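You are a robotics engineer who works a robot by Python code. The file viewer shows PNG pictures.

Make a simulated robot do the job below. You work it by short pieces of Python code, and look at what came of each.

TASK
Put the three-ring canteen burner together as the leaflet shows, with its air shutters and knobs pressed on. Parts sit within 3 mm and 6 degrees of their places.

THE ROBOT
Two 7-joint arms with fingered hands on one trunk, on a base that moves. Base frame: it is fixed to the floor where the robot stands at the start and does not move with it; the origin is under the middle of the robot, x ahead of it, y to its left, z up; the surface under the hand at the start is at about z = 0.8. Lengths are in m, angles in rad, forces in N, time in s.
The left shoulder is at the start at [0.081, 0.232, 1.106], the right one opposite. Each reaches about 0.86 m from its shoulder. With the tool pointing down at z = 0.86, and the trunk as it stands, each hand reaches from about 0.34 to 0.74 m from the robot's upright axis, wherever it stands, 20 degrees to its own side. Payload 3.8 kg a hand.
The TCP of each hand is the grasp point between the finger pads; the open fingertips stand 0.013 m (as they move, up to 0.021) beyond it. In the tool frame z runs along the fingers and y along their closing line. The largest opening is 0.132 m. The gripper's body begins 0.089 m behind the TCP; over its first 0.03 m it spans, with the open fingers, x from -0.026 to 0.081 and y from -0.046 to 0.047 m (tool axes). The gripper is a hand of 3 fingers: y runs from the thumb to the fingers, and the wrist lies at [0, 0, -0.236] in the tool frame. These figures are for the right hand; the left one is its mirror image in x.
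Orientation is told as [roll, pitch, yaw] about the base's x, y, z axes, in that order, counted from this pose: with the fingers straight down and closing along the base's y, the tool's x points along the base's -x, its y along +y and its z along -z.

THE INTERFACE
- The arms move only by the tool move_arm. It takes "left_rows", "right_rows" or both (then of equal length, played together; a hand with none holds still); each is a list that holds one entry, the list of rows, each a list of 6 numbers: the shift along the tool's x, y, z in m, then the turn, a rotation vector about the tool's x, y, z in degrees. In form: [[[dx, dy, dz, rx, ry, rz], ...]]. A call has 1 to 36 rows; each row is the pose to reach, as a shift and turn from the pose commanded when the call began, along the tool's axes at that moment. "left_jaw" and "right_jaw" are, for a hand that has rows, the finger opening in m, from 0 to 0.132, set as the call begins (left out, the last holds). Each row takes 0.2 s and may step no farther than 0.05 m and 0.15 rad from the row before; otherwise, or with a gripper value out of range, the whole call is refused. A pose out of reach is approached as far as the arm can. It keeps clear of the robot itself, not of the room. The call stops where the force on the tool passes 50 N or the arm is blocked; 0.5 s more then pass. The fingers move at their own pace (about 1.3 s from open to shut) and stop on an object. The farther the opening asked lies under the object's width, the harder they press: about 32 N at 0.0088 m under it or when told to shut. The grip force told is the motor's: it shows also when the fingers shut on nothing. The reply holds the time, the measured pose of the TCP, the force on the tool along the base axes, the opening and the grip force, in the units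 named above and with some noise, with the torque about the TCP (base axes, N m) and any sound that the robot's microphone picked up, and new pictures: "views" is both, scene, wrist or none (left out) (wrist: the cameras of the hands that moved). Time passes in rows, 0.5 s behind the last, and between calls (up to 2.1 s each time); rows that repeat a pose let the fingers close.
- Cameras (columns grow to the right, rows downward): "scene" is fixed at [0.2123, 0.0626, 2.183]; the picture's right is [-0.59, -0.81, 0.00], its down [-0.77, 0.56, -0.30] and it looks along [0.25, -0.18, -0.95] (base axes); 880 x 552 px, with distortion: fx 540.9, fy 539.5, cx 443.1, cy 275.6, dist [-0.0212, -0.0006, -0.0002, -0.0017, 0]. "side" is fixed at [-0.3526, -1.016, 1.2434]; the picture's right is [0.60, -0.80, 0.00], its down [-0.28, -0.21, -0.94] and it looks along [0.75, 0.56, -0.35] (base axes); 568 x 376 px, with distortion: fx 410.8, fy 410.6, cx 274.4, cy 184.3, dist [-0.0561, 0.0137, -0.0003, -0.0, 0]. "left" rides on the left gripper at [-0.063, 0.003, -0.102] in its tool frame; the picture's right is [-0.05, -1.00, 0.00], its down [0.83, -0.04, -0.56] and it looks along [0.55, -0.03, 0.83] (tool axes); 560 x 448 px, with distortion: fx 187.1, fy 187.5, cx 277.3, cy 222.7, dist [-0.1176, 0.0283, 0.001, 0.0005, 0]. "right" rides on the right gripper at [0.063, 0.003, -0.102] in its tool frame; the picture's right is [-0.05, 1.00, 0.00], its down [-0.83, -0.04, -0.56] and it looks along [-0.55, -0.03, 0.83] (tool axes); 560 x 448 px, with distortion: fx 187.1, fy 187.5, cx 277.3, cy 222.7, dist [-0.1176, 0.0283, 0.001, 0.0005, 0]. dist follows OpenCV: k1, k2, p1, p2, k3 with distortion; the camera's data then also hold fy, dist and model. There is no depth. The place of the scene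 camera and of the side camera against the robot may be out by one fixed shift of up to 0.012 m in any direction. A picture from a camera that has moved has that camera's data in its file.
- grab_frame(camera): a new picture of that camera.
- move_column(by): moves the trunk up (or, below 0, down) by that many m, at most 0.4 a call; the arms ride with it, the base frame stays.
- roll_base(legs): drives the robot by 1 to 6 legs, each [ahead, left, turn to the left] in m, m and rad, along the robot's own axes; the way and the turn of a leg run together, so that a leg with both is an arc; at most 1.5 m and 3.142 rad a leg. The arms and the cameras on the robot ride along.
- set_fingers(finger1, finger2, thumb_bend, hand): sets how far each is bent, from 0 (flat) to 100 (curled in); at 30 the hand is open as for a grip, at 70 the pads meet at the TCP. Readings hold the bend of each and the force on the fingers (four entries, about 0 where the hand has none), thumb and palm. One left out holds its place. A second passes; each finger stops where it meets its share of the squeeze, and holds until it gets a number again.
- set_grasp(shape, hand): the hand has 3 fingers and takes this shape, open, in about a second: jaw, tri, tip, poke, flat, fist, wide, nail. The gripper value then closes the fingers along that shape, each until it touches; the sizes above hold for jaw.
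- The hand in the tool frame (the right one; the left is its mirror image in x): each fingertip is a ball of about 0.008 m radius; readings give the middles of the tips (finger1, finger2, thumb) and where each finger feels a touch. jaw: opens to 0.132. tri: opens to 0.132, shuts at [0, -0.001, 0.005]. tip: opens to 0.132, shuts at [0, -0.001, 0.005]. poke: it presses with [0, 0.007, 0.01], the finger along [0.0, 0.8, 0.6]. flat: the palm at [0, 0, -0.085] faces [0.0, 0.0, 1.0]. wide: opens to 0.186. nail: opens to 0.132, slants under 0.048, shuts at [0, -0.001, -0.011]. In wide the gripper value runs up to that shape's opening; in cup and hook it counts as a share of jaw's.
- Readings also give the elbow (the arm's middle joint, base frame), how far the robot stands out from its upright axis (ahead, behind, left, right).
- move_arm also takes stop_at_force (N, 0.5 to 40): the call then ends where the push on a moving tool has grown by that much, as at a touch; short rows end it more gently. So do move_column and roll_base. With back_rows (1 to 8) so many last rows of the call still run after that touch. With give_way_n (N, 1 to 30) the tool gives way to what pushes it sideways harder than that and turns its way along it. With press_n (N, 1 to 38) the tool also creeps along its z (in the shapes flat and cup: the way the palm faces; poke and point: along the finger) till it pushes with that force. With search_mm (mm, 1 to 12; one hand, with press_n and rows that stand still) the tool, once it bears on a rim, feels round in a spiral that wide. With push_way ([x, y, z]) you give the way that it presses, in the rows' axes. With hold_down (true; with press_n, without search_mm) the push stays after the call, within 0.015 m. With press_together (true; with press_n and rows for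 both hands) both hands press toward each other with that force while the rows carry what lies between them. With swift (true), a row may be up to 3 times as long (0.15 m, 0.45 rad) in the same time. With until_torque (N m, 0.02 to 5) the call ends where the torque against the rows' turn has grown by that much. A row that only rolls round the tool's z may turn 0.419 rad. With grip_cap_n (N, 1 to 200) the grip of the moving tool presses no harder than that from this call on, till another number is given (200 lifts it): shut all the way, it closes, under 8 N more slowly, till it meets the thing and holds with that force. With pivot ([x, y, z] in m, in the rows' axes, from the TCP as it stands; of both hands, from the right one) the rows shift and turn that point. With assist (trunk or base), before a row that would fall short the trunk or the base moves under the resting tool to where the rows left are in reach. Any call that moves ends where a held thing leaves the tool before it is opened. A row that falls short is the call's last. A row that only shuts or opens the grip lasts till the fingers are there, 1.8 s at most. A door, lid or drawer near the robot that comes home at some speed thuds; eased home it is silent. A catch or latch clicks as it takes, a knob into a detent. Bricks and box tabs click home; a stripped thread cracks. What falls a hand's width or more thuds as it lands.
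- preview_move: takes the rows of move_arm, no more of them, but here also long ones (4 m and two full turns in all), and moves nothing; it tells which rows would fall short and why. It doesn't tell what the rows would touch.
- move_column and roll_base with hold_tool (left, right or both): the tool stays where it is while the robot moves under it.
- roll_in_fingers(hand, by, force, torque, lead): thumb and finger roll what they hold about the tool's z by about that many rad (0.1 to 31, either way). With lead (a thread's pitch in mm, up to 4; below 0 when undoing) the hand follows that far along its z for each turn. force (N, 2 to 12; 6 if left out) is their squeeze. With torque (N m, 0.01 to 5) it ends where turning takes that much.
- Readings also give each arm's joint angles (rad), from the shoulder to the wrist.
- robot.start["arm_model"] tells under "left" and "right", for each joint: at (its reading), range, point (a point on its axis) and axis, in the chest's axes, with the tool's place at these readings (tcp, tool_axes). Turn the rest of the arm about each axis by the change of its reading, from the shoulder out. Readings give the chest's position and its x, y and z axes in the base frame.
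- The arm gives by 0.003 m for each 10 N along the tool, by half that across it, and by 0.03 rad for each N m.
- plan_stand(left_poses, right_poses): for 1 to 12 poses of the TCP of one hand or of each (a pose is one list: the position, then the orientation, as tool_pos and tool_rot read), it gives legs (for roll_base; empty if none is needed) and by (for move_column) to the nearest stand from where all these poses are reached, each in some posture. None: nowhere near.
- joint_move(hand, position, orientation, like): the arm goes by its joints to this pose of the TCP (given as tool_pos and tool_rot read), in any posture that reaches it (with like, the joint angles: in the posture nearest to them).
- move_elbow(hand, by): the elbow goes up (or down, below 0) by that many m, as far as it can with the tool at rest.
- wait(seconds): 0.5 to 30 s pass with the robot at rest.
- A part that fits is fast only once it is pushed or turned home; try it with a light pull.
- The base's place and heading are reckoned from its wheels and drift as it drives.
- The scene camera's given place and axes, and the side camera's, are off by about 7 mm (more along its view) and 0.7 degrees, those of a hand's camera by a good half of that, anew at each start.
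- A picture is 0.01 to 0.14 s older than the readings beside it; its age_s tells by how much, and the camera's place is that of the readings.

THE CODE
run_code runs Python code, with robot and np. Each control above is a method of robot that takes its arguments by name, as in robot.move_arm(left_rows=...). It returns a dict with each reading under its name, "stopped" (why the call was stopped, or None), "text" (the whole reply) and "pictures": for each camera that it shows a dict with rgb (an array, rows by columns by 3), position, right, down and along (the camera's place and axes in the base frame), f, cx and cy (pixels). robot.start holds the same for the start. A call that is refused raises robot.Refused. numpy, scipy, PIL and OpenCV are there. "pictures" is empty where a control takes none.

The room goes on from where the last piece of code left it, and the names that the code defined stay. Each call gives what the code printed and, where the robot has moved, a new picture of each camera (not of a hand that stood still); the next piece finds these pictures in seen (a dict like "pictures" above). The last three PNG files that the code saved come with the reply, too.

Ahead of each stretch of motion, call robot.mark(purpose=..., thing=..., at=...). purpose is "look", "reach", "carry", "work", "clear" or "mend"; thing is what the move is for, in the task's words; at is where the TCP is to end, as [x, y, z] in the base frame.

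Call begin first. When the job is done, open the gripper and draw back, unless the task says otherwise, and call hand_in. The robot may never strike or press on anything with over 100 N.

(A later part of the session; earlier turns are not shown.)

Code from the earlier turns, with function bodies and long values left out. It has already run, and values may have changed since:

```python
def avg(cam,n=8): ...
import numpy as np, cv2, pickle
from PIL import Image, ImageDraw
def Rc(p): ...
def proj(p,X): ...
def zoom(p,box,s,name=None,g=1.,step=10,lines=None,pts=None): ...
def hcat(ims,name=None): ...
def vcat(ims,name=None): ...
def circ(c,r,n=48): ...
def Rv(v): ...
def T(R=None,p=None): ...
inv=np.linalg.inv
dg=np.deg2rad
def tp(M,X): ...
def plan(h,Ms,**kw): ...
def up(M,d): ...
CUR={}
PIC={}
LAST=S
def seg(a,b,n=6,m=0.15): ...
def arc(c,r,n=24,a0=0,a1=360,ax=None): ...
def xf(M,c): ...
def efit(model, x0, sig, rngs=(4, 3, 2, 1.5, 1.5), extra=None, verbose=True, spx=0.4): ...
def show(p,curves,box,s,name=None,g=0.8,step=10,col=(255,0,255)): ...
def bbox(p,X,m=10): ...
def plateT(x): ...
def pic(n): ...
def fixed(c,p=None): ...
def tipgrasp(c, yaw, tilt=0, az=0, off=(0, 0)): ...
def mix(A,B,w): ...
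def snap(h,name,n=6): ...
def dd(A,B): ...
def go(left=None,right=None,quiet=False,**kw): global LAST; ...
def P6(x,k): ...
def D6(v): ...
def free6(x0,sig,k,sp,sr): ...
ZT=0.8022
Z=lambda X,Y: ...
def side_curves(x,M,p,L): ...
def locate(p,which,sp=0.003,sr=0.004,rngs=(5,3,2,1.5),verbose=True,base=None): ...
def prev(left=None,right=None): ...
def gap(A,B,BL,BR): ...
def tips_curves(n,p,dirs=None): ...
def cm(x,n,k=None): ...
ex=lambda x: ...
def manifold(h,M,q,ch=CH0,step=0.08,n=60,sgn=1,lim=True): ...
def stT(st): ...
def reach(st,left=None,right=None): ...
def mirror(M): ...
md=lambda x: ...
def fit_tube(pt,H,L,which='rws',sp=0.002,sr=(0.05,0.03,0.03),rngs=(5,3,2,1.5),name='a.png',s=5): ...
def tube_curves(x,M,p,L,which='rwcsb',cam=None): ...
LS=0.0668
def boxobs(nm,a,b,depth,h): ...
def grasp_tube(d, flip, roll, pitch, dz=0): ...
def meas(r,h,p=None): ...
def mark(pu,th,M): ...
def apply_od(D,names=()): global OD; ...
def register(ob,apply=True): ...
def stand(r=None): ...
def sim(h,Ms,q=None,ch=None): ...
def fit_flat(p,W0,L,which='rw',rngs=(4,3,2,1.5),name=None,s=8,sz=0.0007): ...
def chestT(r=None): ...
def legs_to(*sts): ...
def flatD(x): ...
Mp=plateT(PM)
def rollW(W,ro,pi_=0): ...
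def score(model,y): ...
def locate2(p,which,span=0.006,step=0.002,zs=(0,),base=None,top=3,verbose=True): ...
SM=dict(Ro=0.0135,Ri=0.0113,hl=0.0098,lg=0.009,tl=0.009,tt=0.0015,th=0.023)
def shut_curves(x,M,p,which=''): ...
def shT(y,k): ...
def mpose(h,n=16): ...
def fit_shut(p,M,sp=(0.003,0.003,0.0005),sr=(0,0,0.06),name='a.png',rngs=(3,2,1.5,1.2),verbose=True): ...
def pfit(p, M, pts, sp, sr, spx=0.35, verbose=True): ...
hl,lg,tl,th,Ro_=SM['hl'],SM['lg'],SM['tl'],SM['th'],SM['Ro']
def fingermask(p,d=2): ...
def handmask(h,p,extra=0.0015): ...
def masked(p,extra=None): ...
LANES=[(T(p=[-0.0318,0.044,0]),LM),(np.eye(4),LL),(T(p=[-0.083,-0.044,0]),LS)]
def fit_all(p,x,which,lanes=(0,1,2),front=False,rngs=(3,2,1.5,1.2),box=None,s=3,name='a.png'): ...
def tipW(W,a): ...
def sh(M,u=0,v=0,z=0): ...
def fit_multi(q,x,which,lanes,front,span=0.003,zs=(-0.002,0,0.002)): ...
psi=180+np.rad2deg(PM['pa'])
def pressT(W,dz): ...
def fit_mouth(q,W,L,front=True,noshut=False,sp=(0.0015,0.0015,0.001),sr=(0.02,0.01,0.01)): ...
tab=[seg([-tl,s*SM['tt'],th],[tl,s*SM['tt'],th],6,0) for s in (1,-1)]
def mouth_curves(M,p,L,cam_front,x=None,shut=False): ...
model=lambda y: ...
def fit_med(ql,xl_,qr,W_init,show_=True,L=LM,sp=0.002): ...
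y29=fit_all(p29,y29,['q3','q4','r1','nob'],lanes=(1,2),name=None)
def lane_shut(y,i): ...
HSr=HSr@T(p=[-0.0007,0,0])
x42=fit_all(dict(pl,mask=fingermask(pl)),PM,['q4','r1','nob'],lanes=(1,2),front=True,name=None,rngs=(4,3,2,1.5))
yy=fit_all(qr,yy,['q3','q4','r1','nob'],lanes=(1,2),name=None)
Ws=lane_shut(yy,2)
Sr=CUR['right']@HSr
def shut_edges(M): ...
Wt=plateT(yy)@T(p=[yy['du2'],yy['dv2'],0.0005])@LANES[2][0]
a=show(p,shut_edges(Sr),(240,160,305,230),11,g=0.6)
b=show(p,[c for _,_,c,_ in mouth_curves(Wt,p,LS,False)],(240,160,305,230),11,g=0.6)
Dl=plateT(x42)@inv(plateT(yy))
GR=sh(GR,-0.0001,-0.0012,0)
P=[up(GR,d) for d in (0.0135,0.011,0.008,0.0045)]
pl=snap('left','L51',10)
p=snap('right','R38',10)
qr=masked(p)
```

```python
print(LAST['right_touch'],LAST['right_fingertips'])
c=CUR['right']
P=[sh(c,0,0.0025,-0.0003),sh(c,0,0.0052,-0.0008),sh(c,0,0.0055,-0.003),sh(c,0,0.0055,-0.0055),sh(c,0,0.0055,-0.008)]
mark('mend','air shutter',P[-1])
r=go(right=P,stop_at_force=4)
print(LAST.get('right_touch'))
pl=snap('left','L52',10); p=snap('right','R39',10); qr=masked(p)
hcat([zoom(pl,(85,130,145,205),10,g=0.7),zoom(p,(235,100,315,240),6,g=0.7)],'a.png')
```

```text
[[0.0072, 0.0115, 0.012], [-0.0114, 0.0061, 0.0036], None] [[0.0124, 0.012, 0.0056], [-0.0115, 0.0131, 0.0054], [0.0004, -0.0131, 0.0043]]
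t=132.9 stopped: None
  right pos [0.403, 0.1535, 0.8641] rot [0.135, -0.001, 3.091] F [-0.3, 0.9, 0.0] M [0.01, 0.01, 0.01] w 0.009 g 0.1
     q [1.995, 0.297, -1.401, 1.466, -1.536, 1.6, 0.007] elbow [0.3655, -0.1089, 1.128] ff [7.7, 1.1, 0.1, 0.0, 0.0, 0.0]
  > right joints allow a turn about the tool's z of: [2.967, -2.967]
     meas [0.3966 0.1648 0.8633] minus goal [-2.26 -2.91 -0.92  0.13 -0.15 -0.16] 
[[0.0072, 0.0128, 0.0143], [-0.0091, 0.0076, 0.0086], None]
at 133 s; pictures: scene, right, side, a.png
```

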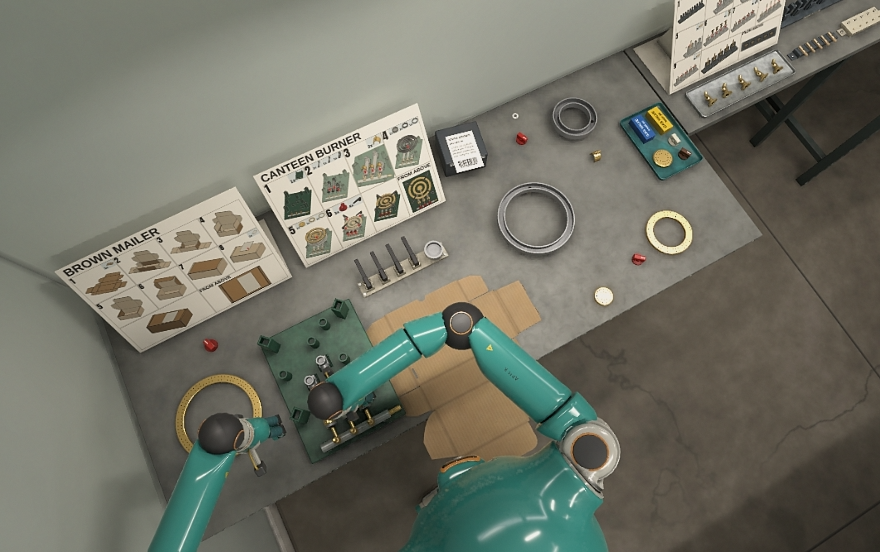

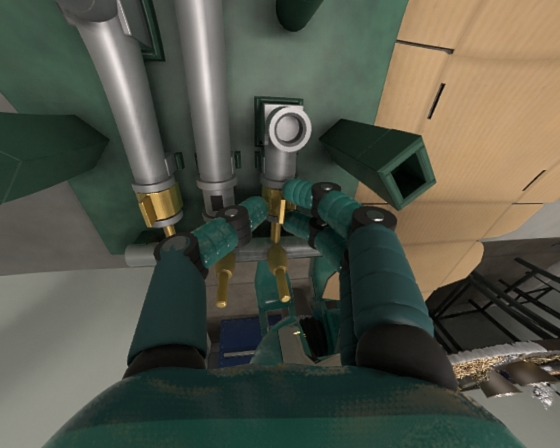

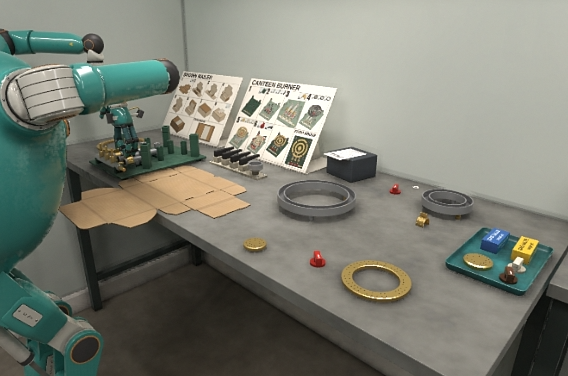

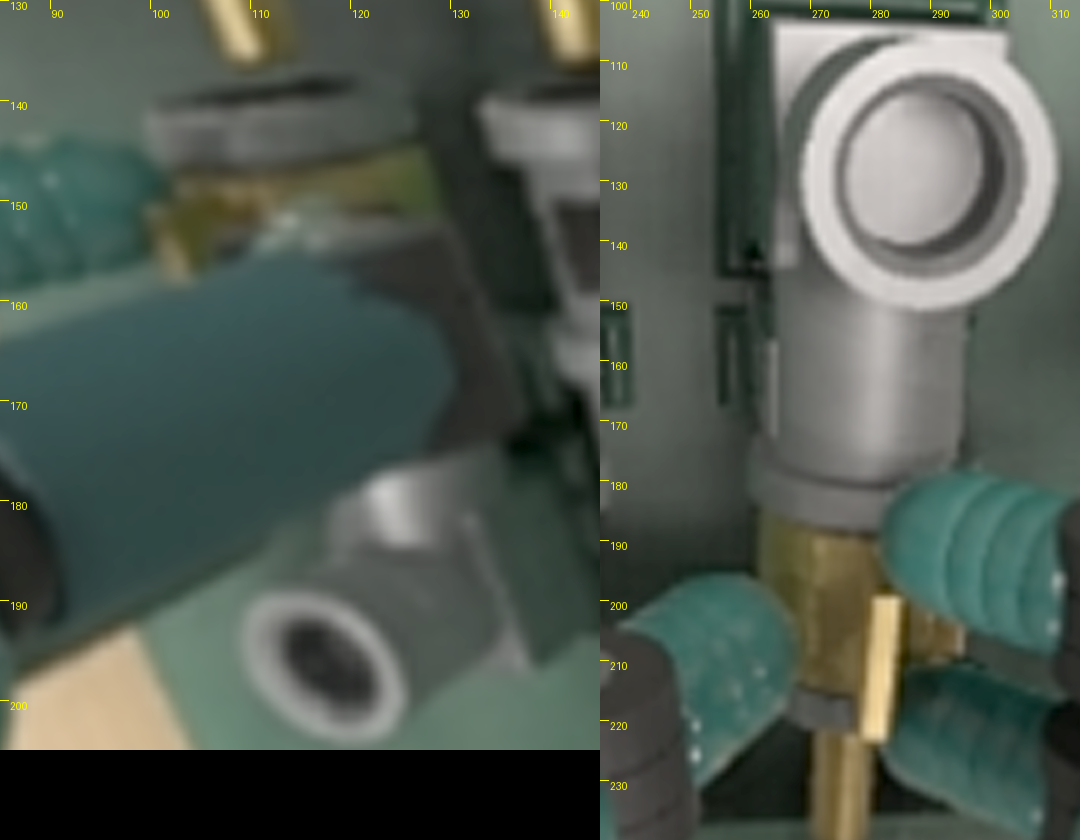

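```python
c=CUR['right']
P=[sh(c,u*1e-3,0,0) for u in (1.5,3,4.5,6)]
r=go(right=P,stop_at_force=9)
print(LAST.get('right_touch'))
pl=snap('left','L53',10); p=snap('right','R40',10); qr=masked(p)
hcat([zoom(pl,(85,130,145,205),10,g=0.7),zoom(p,(235,100,315,240),6,g=0.7)],'a.png')
```

```text
t=134.0 stopped: None
  right pos [0.4088, 0.1539, 0.8625] rot [0.137, -0.003, 3.091] F [0.3, 0.0, 0.0] M [0.03, -0.01, 0.02] w 0.0103 g 0.1
     q [1.995, 0.295, -1.401, 1.445, -1.538, 1.6, -0.012] elbow [0.361, -0.11, 1.1253] ff [0.1, 0.1, 0.0, 0.0, 0.0, 0.1]
  > right joints allow a turn about the tool's z of: [2.967, -2.967]
     meas [0.4025 0.1653 0.8631] minus goal [-2.27 -1.51 -1.16  0.1  -0.07 -0.16] 
None
at 134 s; pictures: scene, right, side, a.png
```

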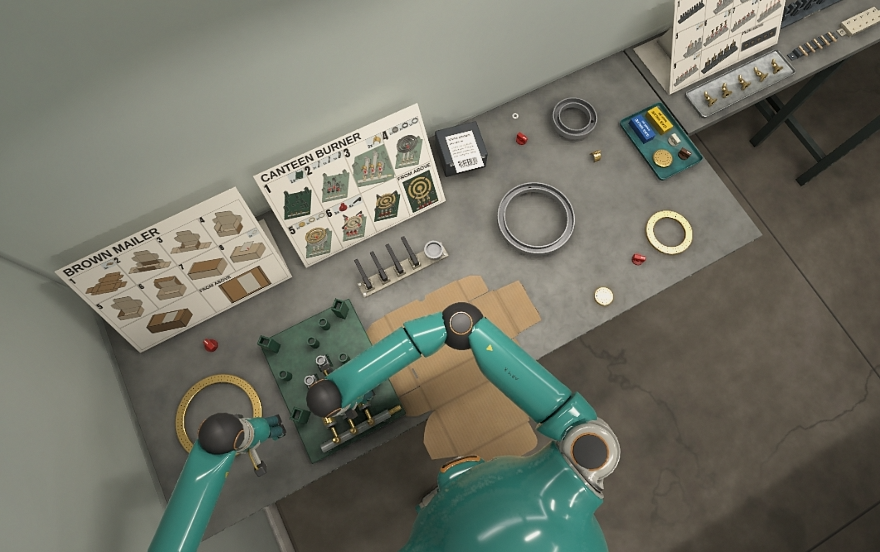

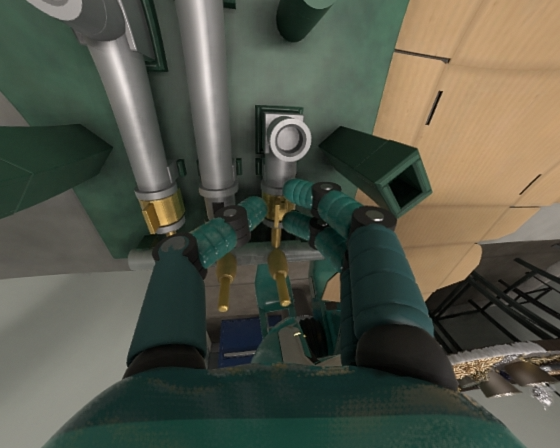

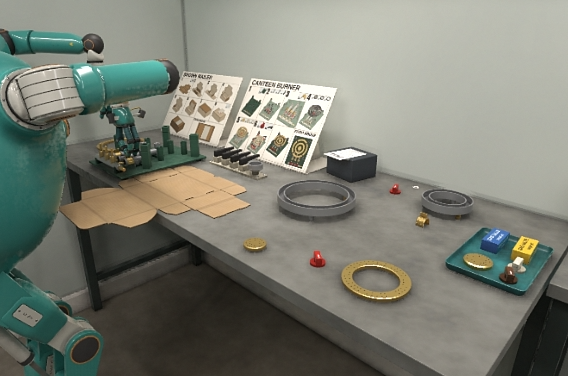

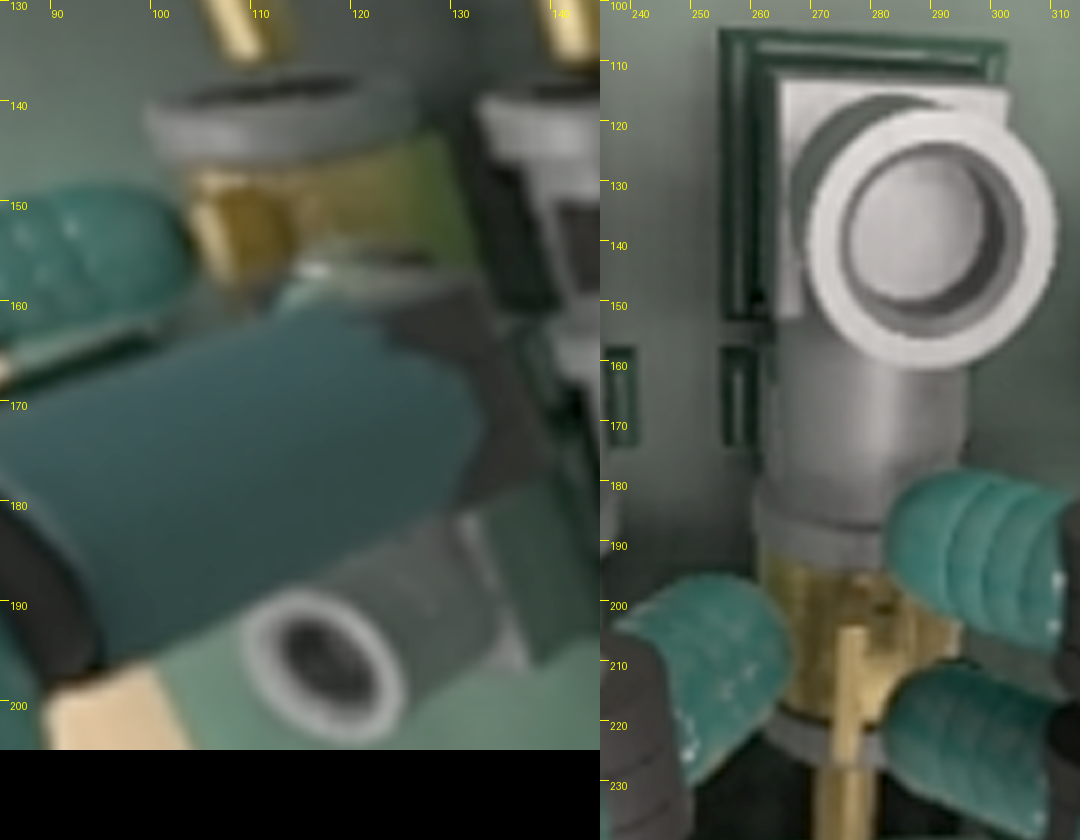

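```python
yy=locate2(qr,['q3','q4','r1','nob'],span=0.002,step=0.001,zs=(-0.001,0.001),base=dict(y29,px=0.535,py=0.186,pz=0.817))
yy=fit_all(qr,yy,['q3','q4','r1','nob'],lanes=(1,),name=None); print(dd(plateT(yy),Mp))
def fit_t(q,W,L,front,shut=True,sp=0.001,sr=(0.03,0.02,0.02),rngs=(3,2,1.5,1.2)):
    x0={}; sig={}; free6(x0,sig,'t',sp,sr); model=lambda y:mouth_curves(W@D6(P6(y,'t')),q,L,front,shut=shut)
    y=efit(model,x0,sig,rngs=rngs); return W@D6(P6(y,'t')),[c for _,_,c,_ in model(y)]
Wt,cs=fit_t(qr,plateT(yy)@T(p=[0,0,0.0005])@LANES[2][0],LS,False); print(dd(inv(plateT(yy))@Wt,np.eye(4)))
Ws=Wt@T(p=[-LS+0.0164,0,0.0196])
hcat([show(p,cs+[xf(Ws@T(Rv([dg(a),0,0])),c) for c in tab],(250,165,305,240),9,g=0.7,step=5) for a in (0,-6,-10)],'a.png')
print(dd(inv(CUR['right'])@Ws,np.eye(4)))
```

```text
[(np.float64(43.7), array([ 3.01,  5.89,  1.77, -0.04,  0.01,  0.38])), (np.float64(43.7), array([ 3.01,  5.9 ,  1.78, -0.04,  0.01,  0.38])), (np.float64(43.6), array([ 3.  ,  5.9 ,  1.74, -0.05,  0.02,  0.38]))]
px=0.5355(0.0001) py=0.1856(0.0002) pz=0.8178(0.0003) pa=-0.1442(0.0009) prx=-0.0041(0.0031) pry=0.0003(0.0026) du1=0.0007(0.0002) dv1=-0.0003(0.0002)
  n 87 median px 0.2 in 0.7px 0.91
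[ 3.1   5.6   1.44 -0.23  0.02  0.35]
t0=0.0005(0.0004) t1=-0.0007(0.0007) t2=0.0001(0.0006) t3=0.0002(0.0157) t4=-0.0112(0.0088) t5=0.0076(0.0127)
  n 38 median px 0.17 in 0.7px 0.92
[-82.46 -44.7    0.64   0.01  -0.64   0.44]
[  -7.05    3.18   27.29 -172.15   -7.94    0.71]
at 134 s; pictures: a.png
```

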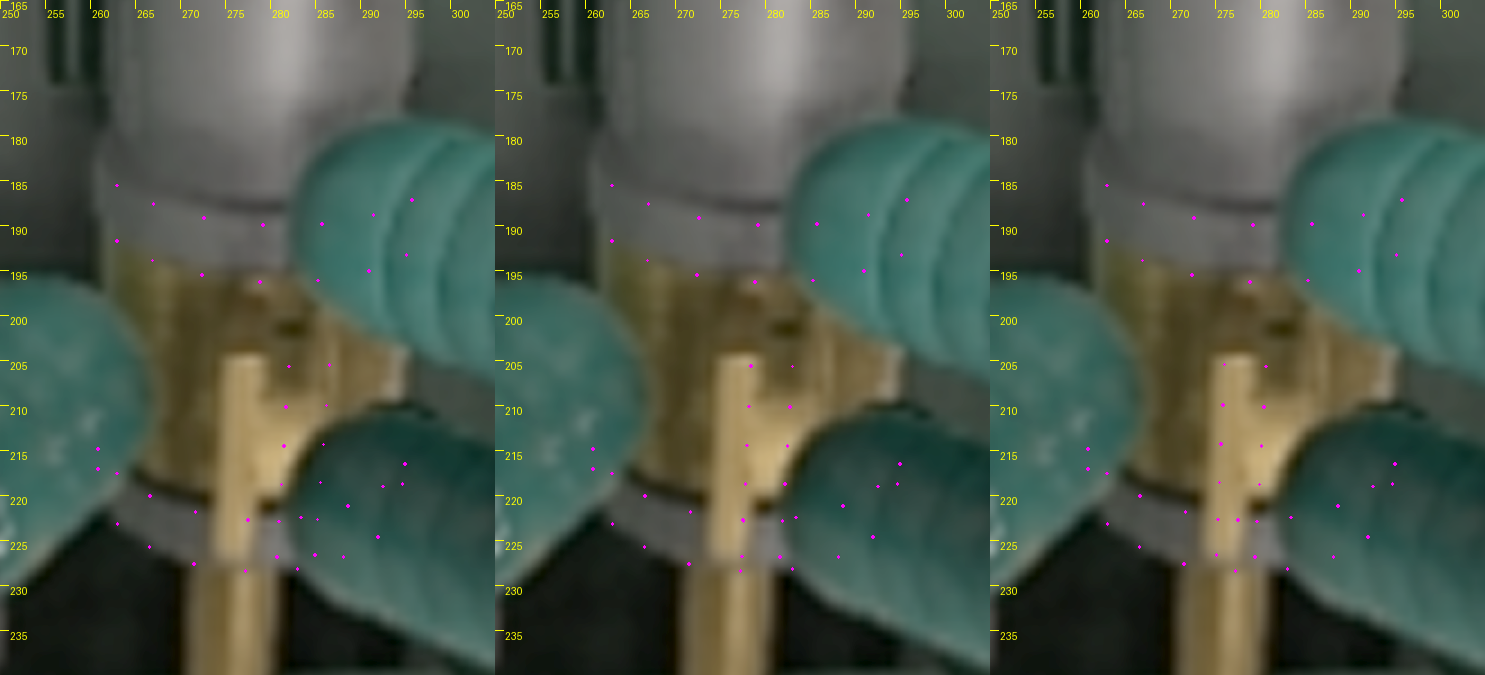

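```python
A=tipgrasp(tp(Ws,[0.0006,0.0002,0.0232]),psi+0.7,0,0); print(dd(A,CUR['right']))
P=plan('right',[up(mix(CUR['right'],A,0.3),0.002),A],v=0.005,w=0.05,blend=0.002,n=4)
mark('work','air shutter',A)
r=go(right=P)
p=snap('right','R41',10); qr=masked(p)
Wt,cs=fit_t(qr,Wt,LS,False,sp=0.002,rngs=(4,3,2,1.5)); Ws=Wt@T(p=[-LS+0.0164,0,0.0196]); print('tab top in tool',tp(inv(CUR['right'])@Ws,[0,0,th])*1e3)
show(p,cs+[xf(Ws,c) for c in tab],(240,90,315,240),6,'a.png',g=0.7,step=5)
```

```text
[-7.07 -6.34  1.13  7.87 -0.91 -5.32]
t=135.3 stopped: None
  right pos [0.4027, 0.1468, 0.8643] rot [0.005, -0.002, 3.002] F [0.1, 0.2, 0.2] M [0.02, 0.02, 0.01] w 0.0103 g 0.1
     q [1.944, 0.408, -1.363, 1.606, -1.569, 1.504, 0.117] elbow [0.3644, -0.1463, 1.1223] ff [0.0, 0.0, 0.1, 0.0, 0.0, 0.0]
  > right joints allow a turn about the tool's z of: [2.793, -2.967]
     meas [0.3962 0.158  0.8639] minus goal [-1.53 -2.47 -1.48 -0.35  0.15  0.06] 
t0=-0.0002(0.0005) t1=-0.0002(0.0009) t2=0.0001(0.0008) t3=-0.0055(0.0200) t4=-0.0160(0.0093) t5=-0.0018(0.0108)
  n 38 median px 0.22 in 0.7px 0.95
tab top in tool [-1.4484  0.097   5.7043]
at 135 s; pictures: scene, right, side, a.png
```

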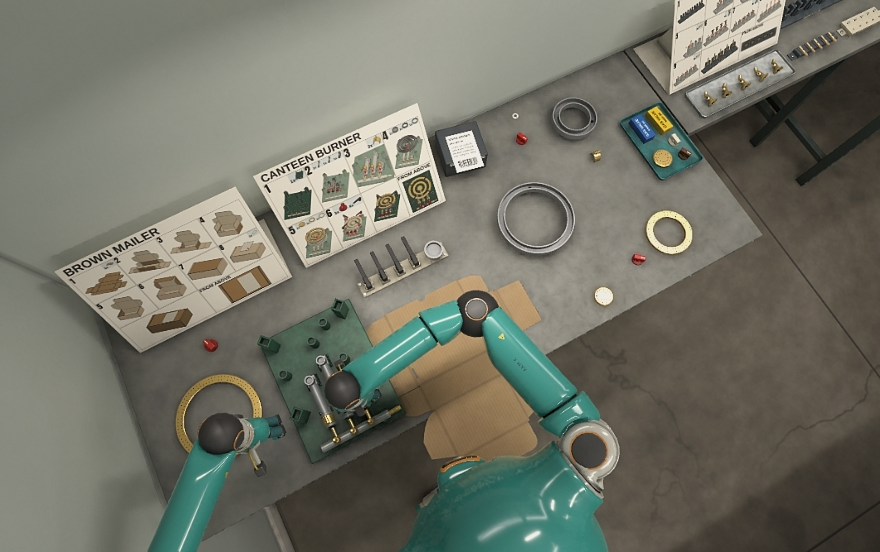

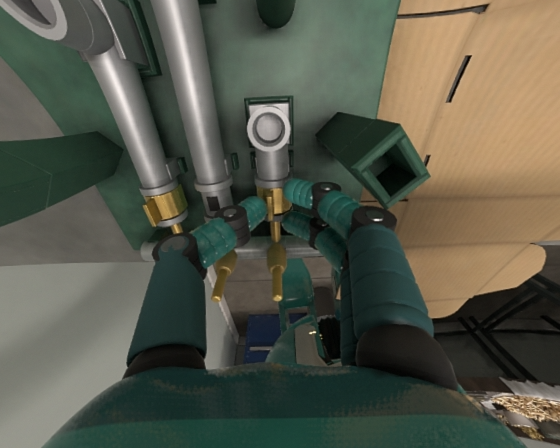

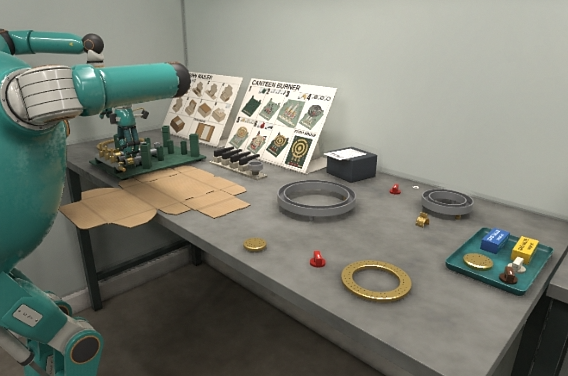

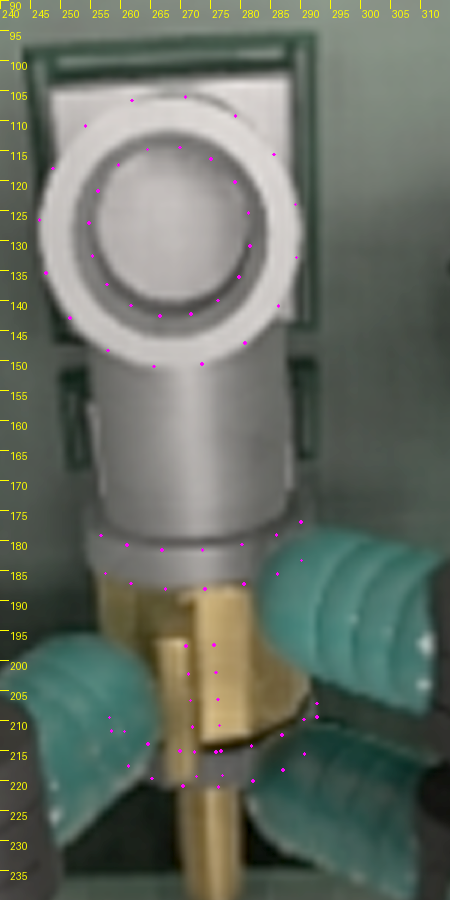

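```python
r=go(right=[CUR['right']],right_jaw=0.0,grip_cap_n=26)
print(LAST.get('right_touch'),LAST['right_fingertips'])
p=snap('right','R42',10); qr=masked(p); pl=snap('left','L54',10)
Wt2,cs=fit_t(qr,Wt,LS,False,sp=0.002,rngs=(4,3,2,1.5)); Ws=Wt2@T(p=[-LS+0.0164,0,0.0196]); print(dd(Wt2,Wt))
hcat([zoom(pl,(85,130,145,205),10,g=0.7),show(p,cs+[xf(Ws,c) for c in tab],(240,90,315,240),6,g=0.7,step=5)],'a.png')
```

```text
t=136.2 stopped: None
  right pos [0.4022, 0.1471, 0.8644] rot [-0.001, 0.004, 3.002] F [0.3, -0.4, -1.5] M [0.0, 0.0, -0.01] w 0.0001 g 25.5
     q [1.943, 0.412, -1.361, 1.614, -1.574, 1.499, 0.124] elbow [0.3673, -0.149, 1.1228] ff [6.9, 6.4, 0.1, 0.1, 13.0, 0.0]
  > right joints allow a turn about the tool's z of: [2.793, -2.967]
     meas [0.3967 0.1585 0.8646] minus goal [-1.02 -1.98 -0.76  0.04 -0.2   0.05] 
[[0.008, 0.002, 0.0054], [-0.0096, 0.0017, 0.0053], [0.0005, -0.0008, 0.0054]] [[0.0122, 0.0059, 0.0051], [-0.0119, 0.0067, 0.0048], [0.0, -0.0072, 0.0041]]
t0=0.0009(0.0006) t1=-0.0001(0.0009) t2=-0.0003(0.0009) t3=0.0061(0.0197) t4=-0.0082(0.0106) t5=-0.0021(0.0187)
  n 30 median px 0.12 in 0.7px 1.0
[ 0.94 -0.2  -0.3   0.28 -0.51 -0.11]
at 136 s; pictures: scene, right, side, a.png
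```

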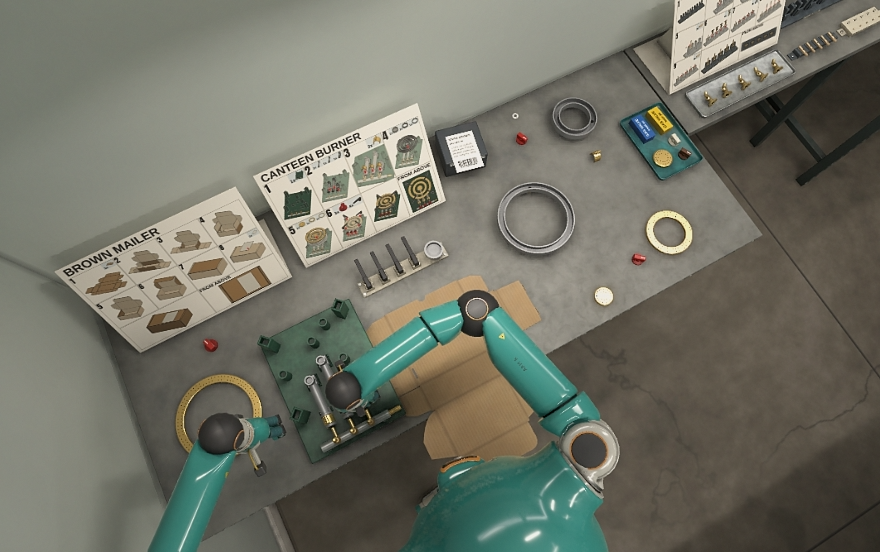

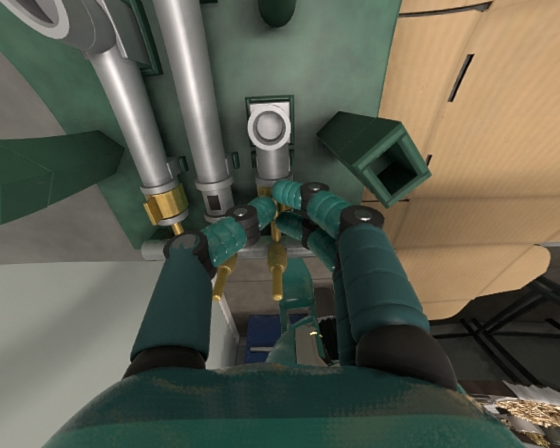

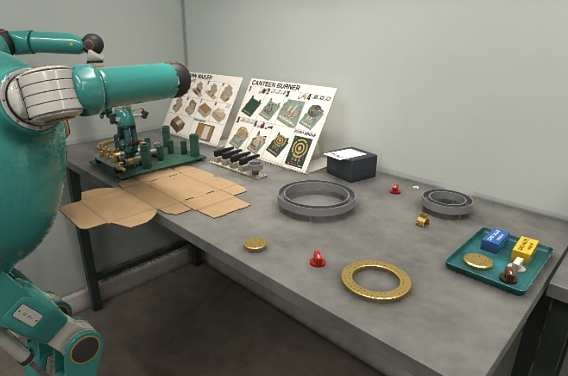

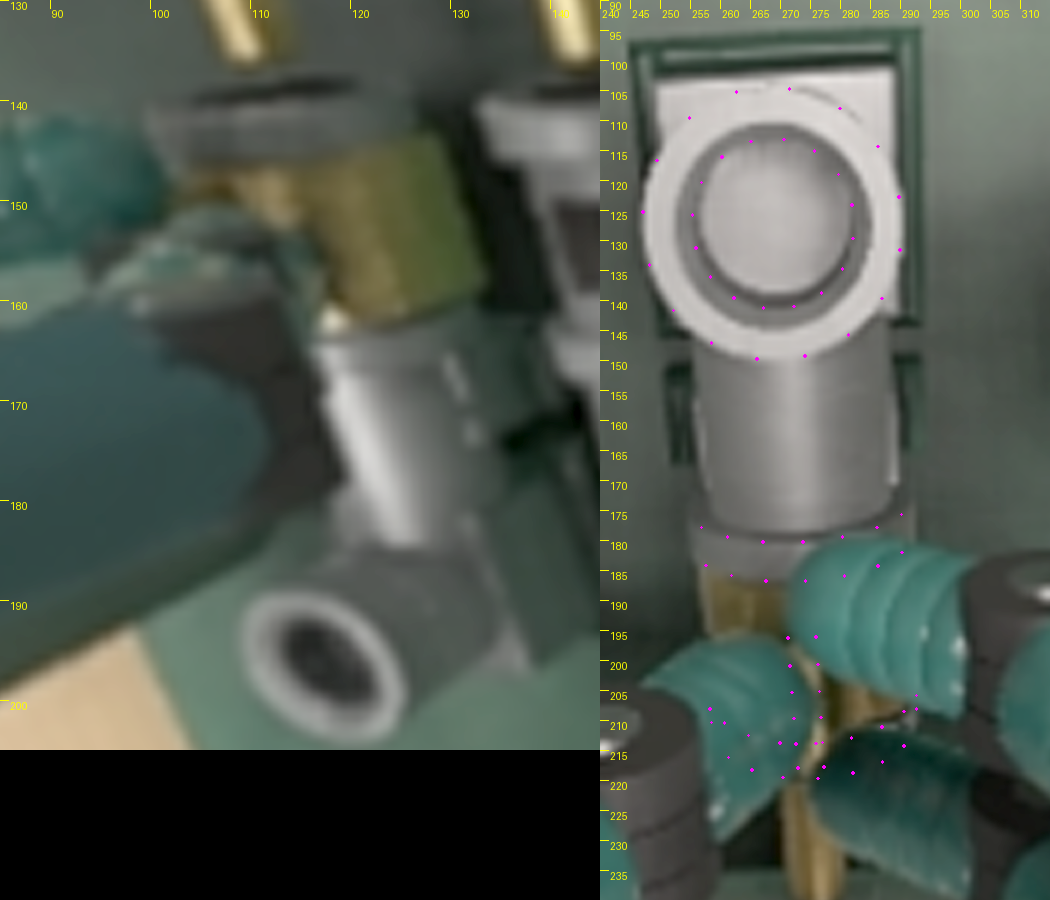

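```python
A=CUR['right'].copy()
P=[sh(A,u*1e-3,0,z*1e-3) for u,z in ((1.3,-1),(2.6,-2.3),(3.7,-3.7),(4.5,-5))]
r=go(right=P,stop_at_force=24)
if r['stopped'] is None: CUR['right']=P[-1].copy()
print(LAST.get('right_touch'),LAST['right_fingertips'])
p=snap('right','R43',8); pl=snap('left','L55',8)
hcat([zoom(pl,(85,130,145,205),10,g=0.7),zoom(p,(240,90,315,240),6,g=0.7,step=5)],'a.png')
```

```text
t=137.2 stopped: None
  right pos [0.4043, 0.1487, 0.8635] rot [-0.006, 0.001, 3.008] F [-4.5, 2.9, 10.4] M [-0.03, 0.02, 0.03] w 0.0001 g 26.0
     q [1.941, 0.41, -1.361, 1.604, -1.574, 1.496, 0.106] elbow [0.3682, -0.1504, 1.12] ff [13.0, 14.5, 0.1, 0.0, 22.6, 0.1]
  > right joints allow a turn about the tool's z of: [2.793, -2.967]
  > heard: snap
     meas [0.3972 0.1601 0.864 ] minus goal [-4.92  0.37  3.65  0.31 -0.11  0.36] 
[[0.0071, -0.0016, 0.003], [-0.0108, 0.0026, 0.0041], [0.0004, -0.0003, 0.0036]] [[0.0119, -0.0022, 0.0007], [-0.0119, 0.0067, 0.0048], [0.0004, -0.005, 0.0017]]
at 137 s; pictures: scene, side, a.png
```

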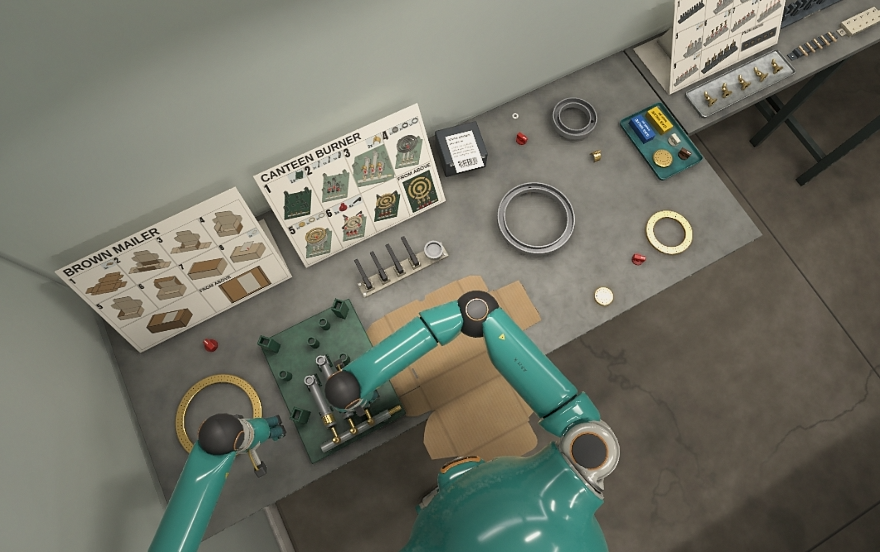

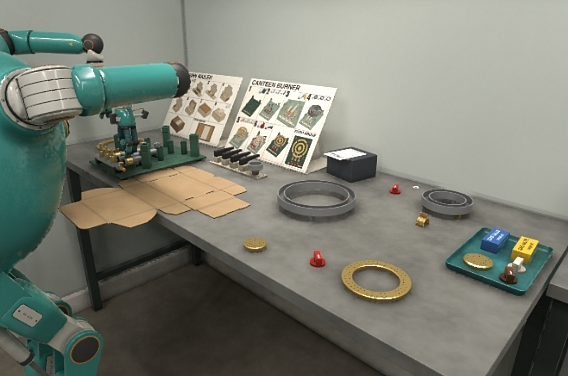

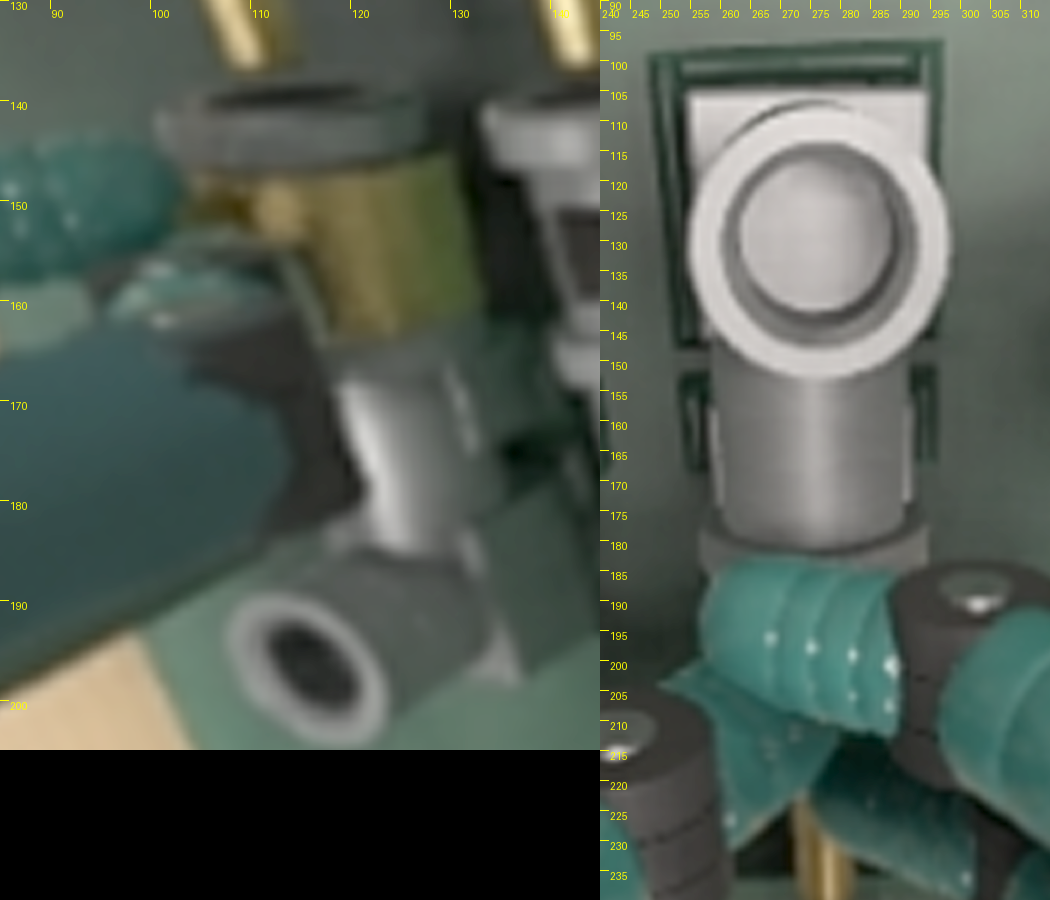

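```python
mark('clear','air shutter',sh(A,0.002,0,0.08))
r=go(right=[sh(A,0.003,0,-0.002),sh(A,0.002,0,0.0),sh(A,0.002,0,0.001)],right_jaw=0.016,grip_cap_n=200)
print(LAST.get('right_touch'),LAST['right_fingertips'])
p=snap('right','R44',10); qr=masked(p); pl=snap('left','L56',8)
yy=fit_all(qr,yy,['q3','q4','r1','nob'],lanes=(1,),name=None,rngs=(6,4,3,2,1.5)); print(dd(plateT(yy),Mp))
Wt,cs=fit_t(qr,plateT(yy)@T(p=[0,0,0.0005])@LANES[2][0],LS,False); print(dd(inv(plateT(yy))@Wt,np.eye(4))); Ws=Wt@T(p=[-LS+0.0164,0,0.0196])
hcat([zoom(pl,(85,130,145,205),10,g=0.7),show(p,cs+[xf(Ws,c) for c in tab],(240,90,315,240),6,g=0.7,step=5)],'a.png')
```

```text
t=138.2 stopped: None
  right pos [0.4041, 0.1454, 0.8648] rot [-0.003, 0.001, 3.001] F [0.3, -0.4, -0.3] M [0.02, 0.02, -0.02] w 0.0135 g 0.0
     q [1.943, 0.415, -1.361, 1.611, -1.574, 1.499, 0.117] elbow [0.3652, -0.1508, 1.1224] ff [0.0, 0.0, 0.0, 0.0, 0.0, 0.1]
  > right joints allow a turn about the tool's z of: [2.793, -2.967]
     meas [0.3979 0.1572 0.8651] minus goal [-1.81 -2.99 -1.27  0.1  -0.11  0.01] 
None [[0.0117, 0.0114, 0.0045], [-0.0119, 0.0148, 0.0048], [0.0, -0.015, 0.0038]]
px=0.5352(0.0002) py=0.1851(0.0002) pz=0.8176(0.0003) pa=-0.1484(0.0010) prx=-0.0081(0.0025) pry=0.0020(0.0026) du1=0.0006(0.0002) dv1=0.0001(0.0002)
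  n 95 median px 0.25 in 0.7px 0.91
[ 2.76  5.12  1.19 -0.46  0.11  0.1 ]
t0=-0.0001(0.0004) t1=-0.0001(0.0007) t2=0.0001(0.0006) t3=-0.0013(0.0163) t4=-0.0180(0.0072) t5=0.0012(0.0151)
  n 40 median px 0.18 in 0.7px 0.9
[-83.1  -44.08   0.58  -0.08  -1.03   0.07]
at 138 s; pictures: scene, right, side, a.png
```

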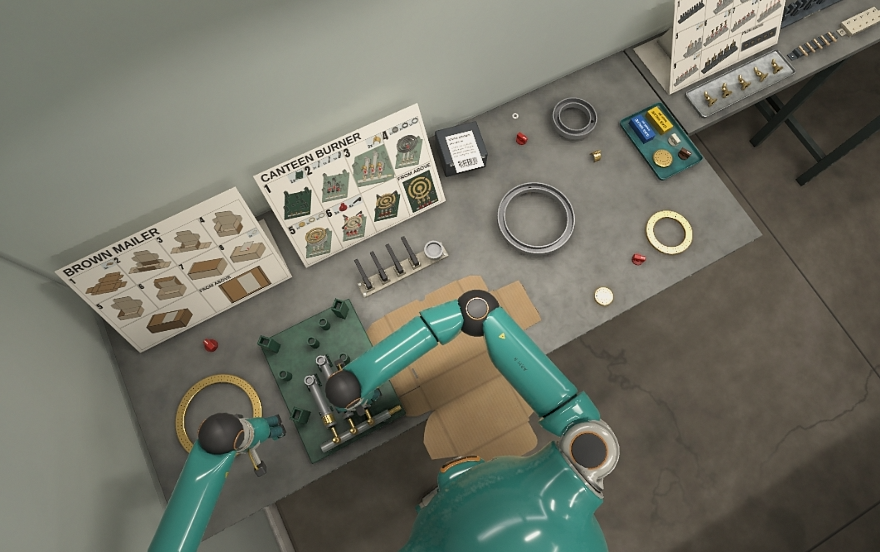

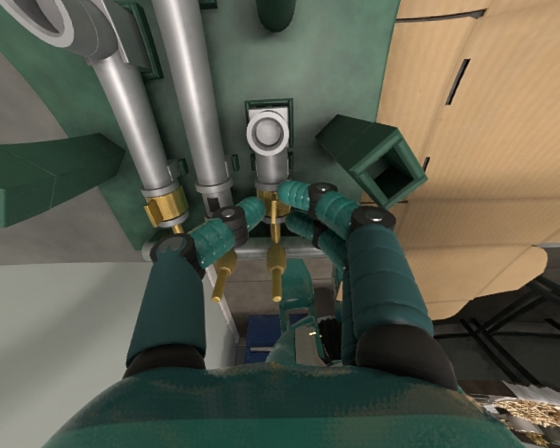

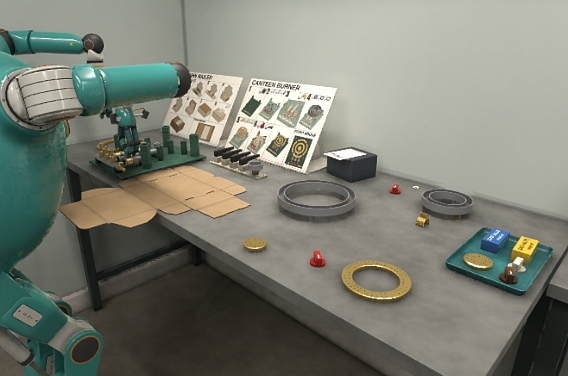

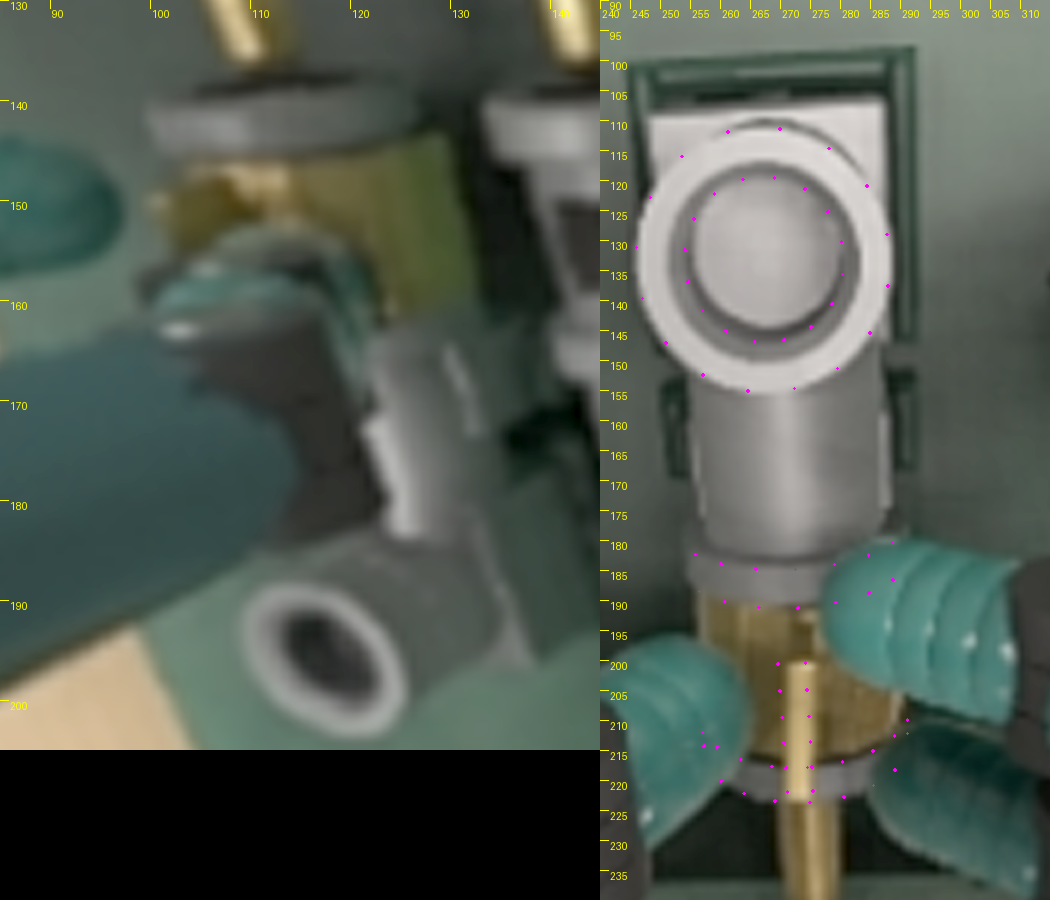

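```python
def gallery(X,R,n=8,name='a.png',size=420,g=0.8,cols=4,minz=0.4):
    c=[]
    for k in PIC:
        try: q=pic(k)
        except Exception: continue
        z=(X-q['position'])@Rc(q)[2]; uv=proj(q,X); d=np.linalg.norm(X-q['position'])
        if z>minz*d and 10<uv[0]<550 and 10<uv[1]<350: c.append((d,k,uv))
    c.sort(key=lambda t:t[0]); ims=[]; seen_=[]
    for d,k,uv in c:
        if any(np.linalg.norm(pic(k)['position']-s)<0.02 for s in seen_): continue
        seen_.append(pic(k)['position'])
        b=np.array(bbox(pic(k),np.r_[circ(X+[0,0,0.02],R),circ(X-[0,0,0.02],R)],3)); w=max(b[2]-b[0],b[3]-b[1])/2; m=(b[:2]+b[2:])/2
        if w>200: continue
        im=zoom(pic(k),(m[0]-w,m[1]-w,m[0]+w,m[1]+w),size/2/w,step=20,g=g); ImageDraw.Draw(im).text((3,size-14),'%s %.2f'%(k,d),fill=(255,0,0)); ims.append(im)
        if len(ims)==n: break
    vcat([hcat(ims[i:i+cols]) for i in range(0,len(ims),cols)],name)
gallery(np.array([0.70,-0.785,ZT+0.02]),0.07,8,'a.png')
gallery(np.array([0.522,-0.492,ZT+0.02]),0.11,8,'b.png')
sd=fixed('side',avg('side',16)); vcat([zoom(sd,(265,170,365,230),11),zoom(sd,(410,178,485,230),14)],'c.png')
```

```text
at 138 s; pictures: a.png, b.png, c.png
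```

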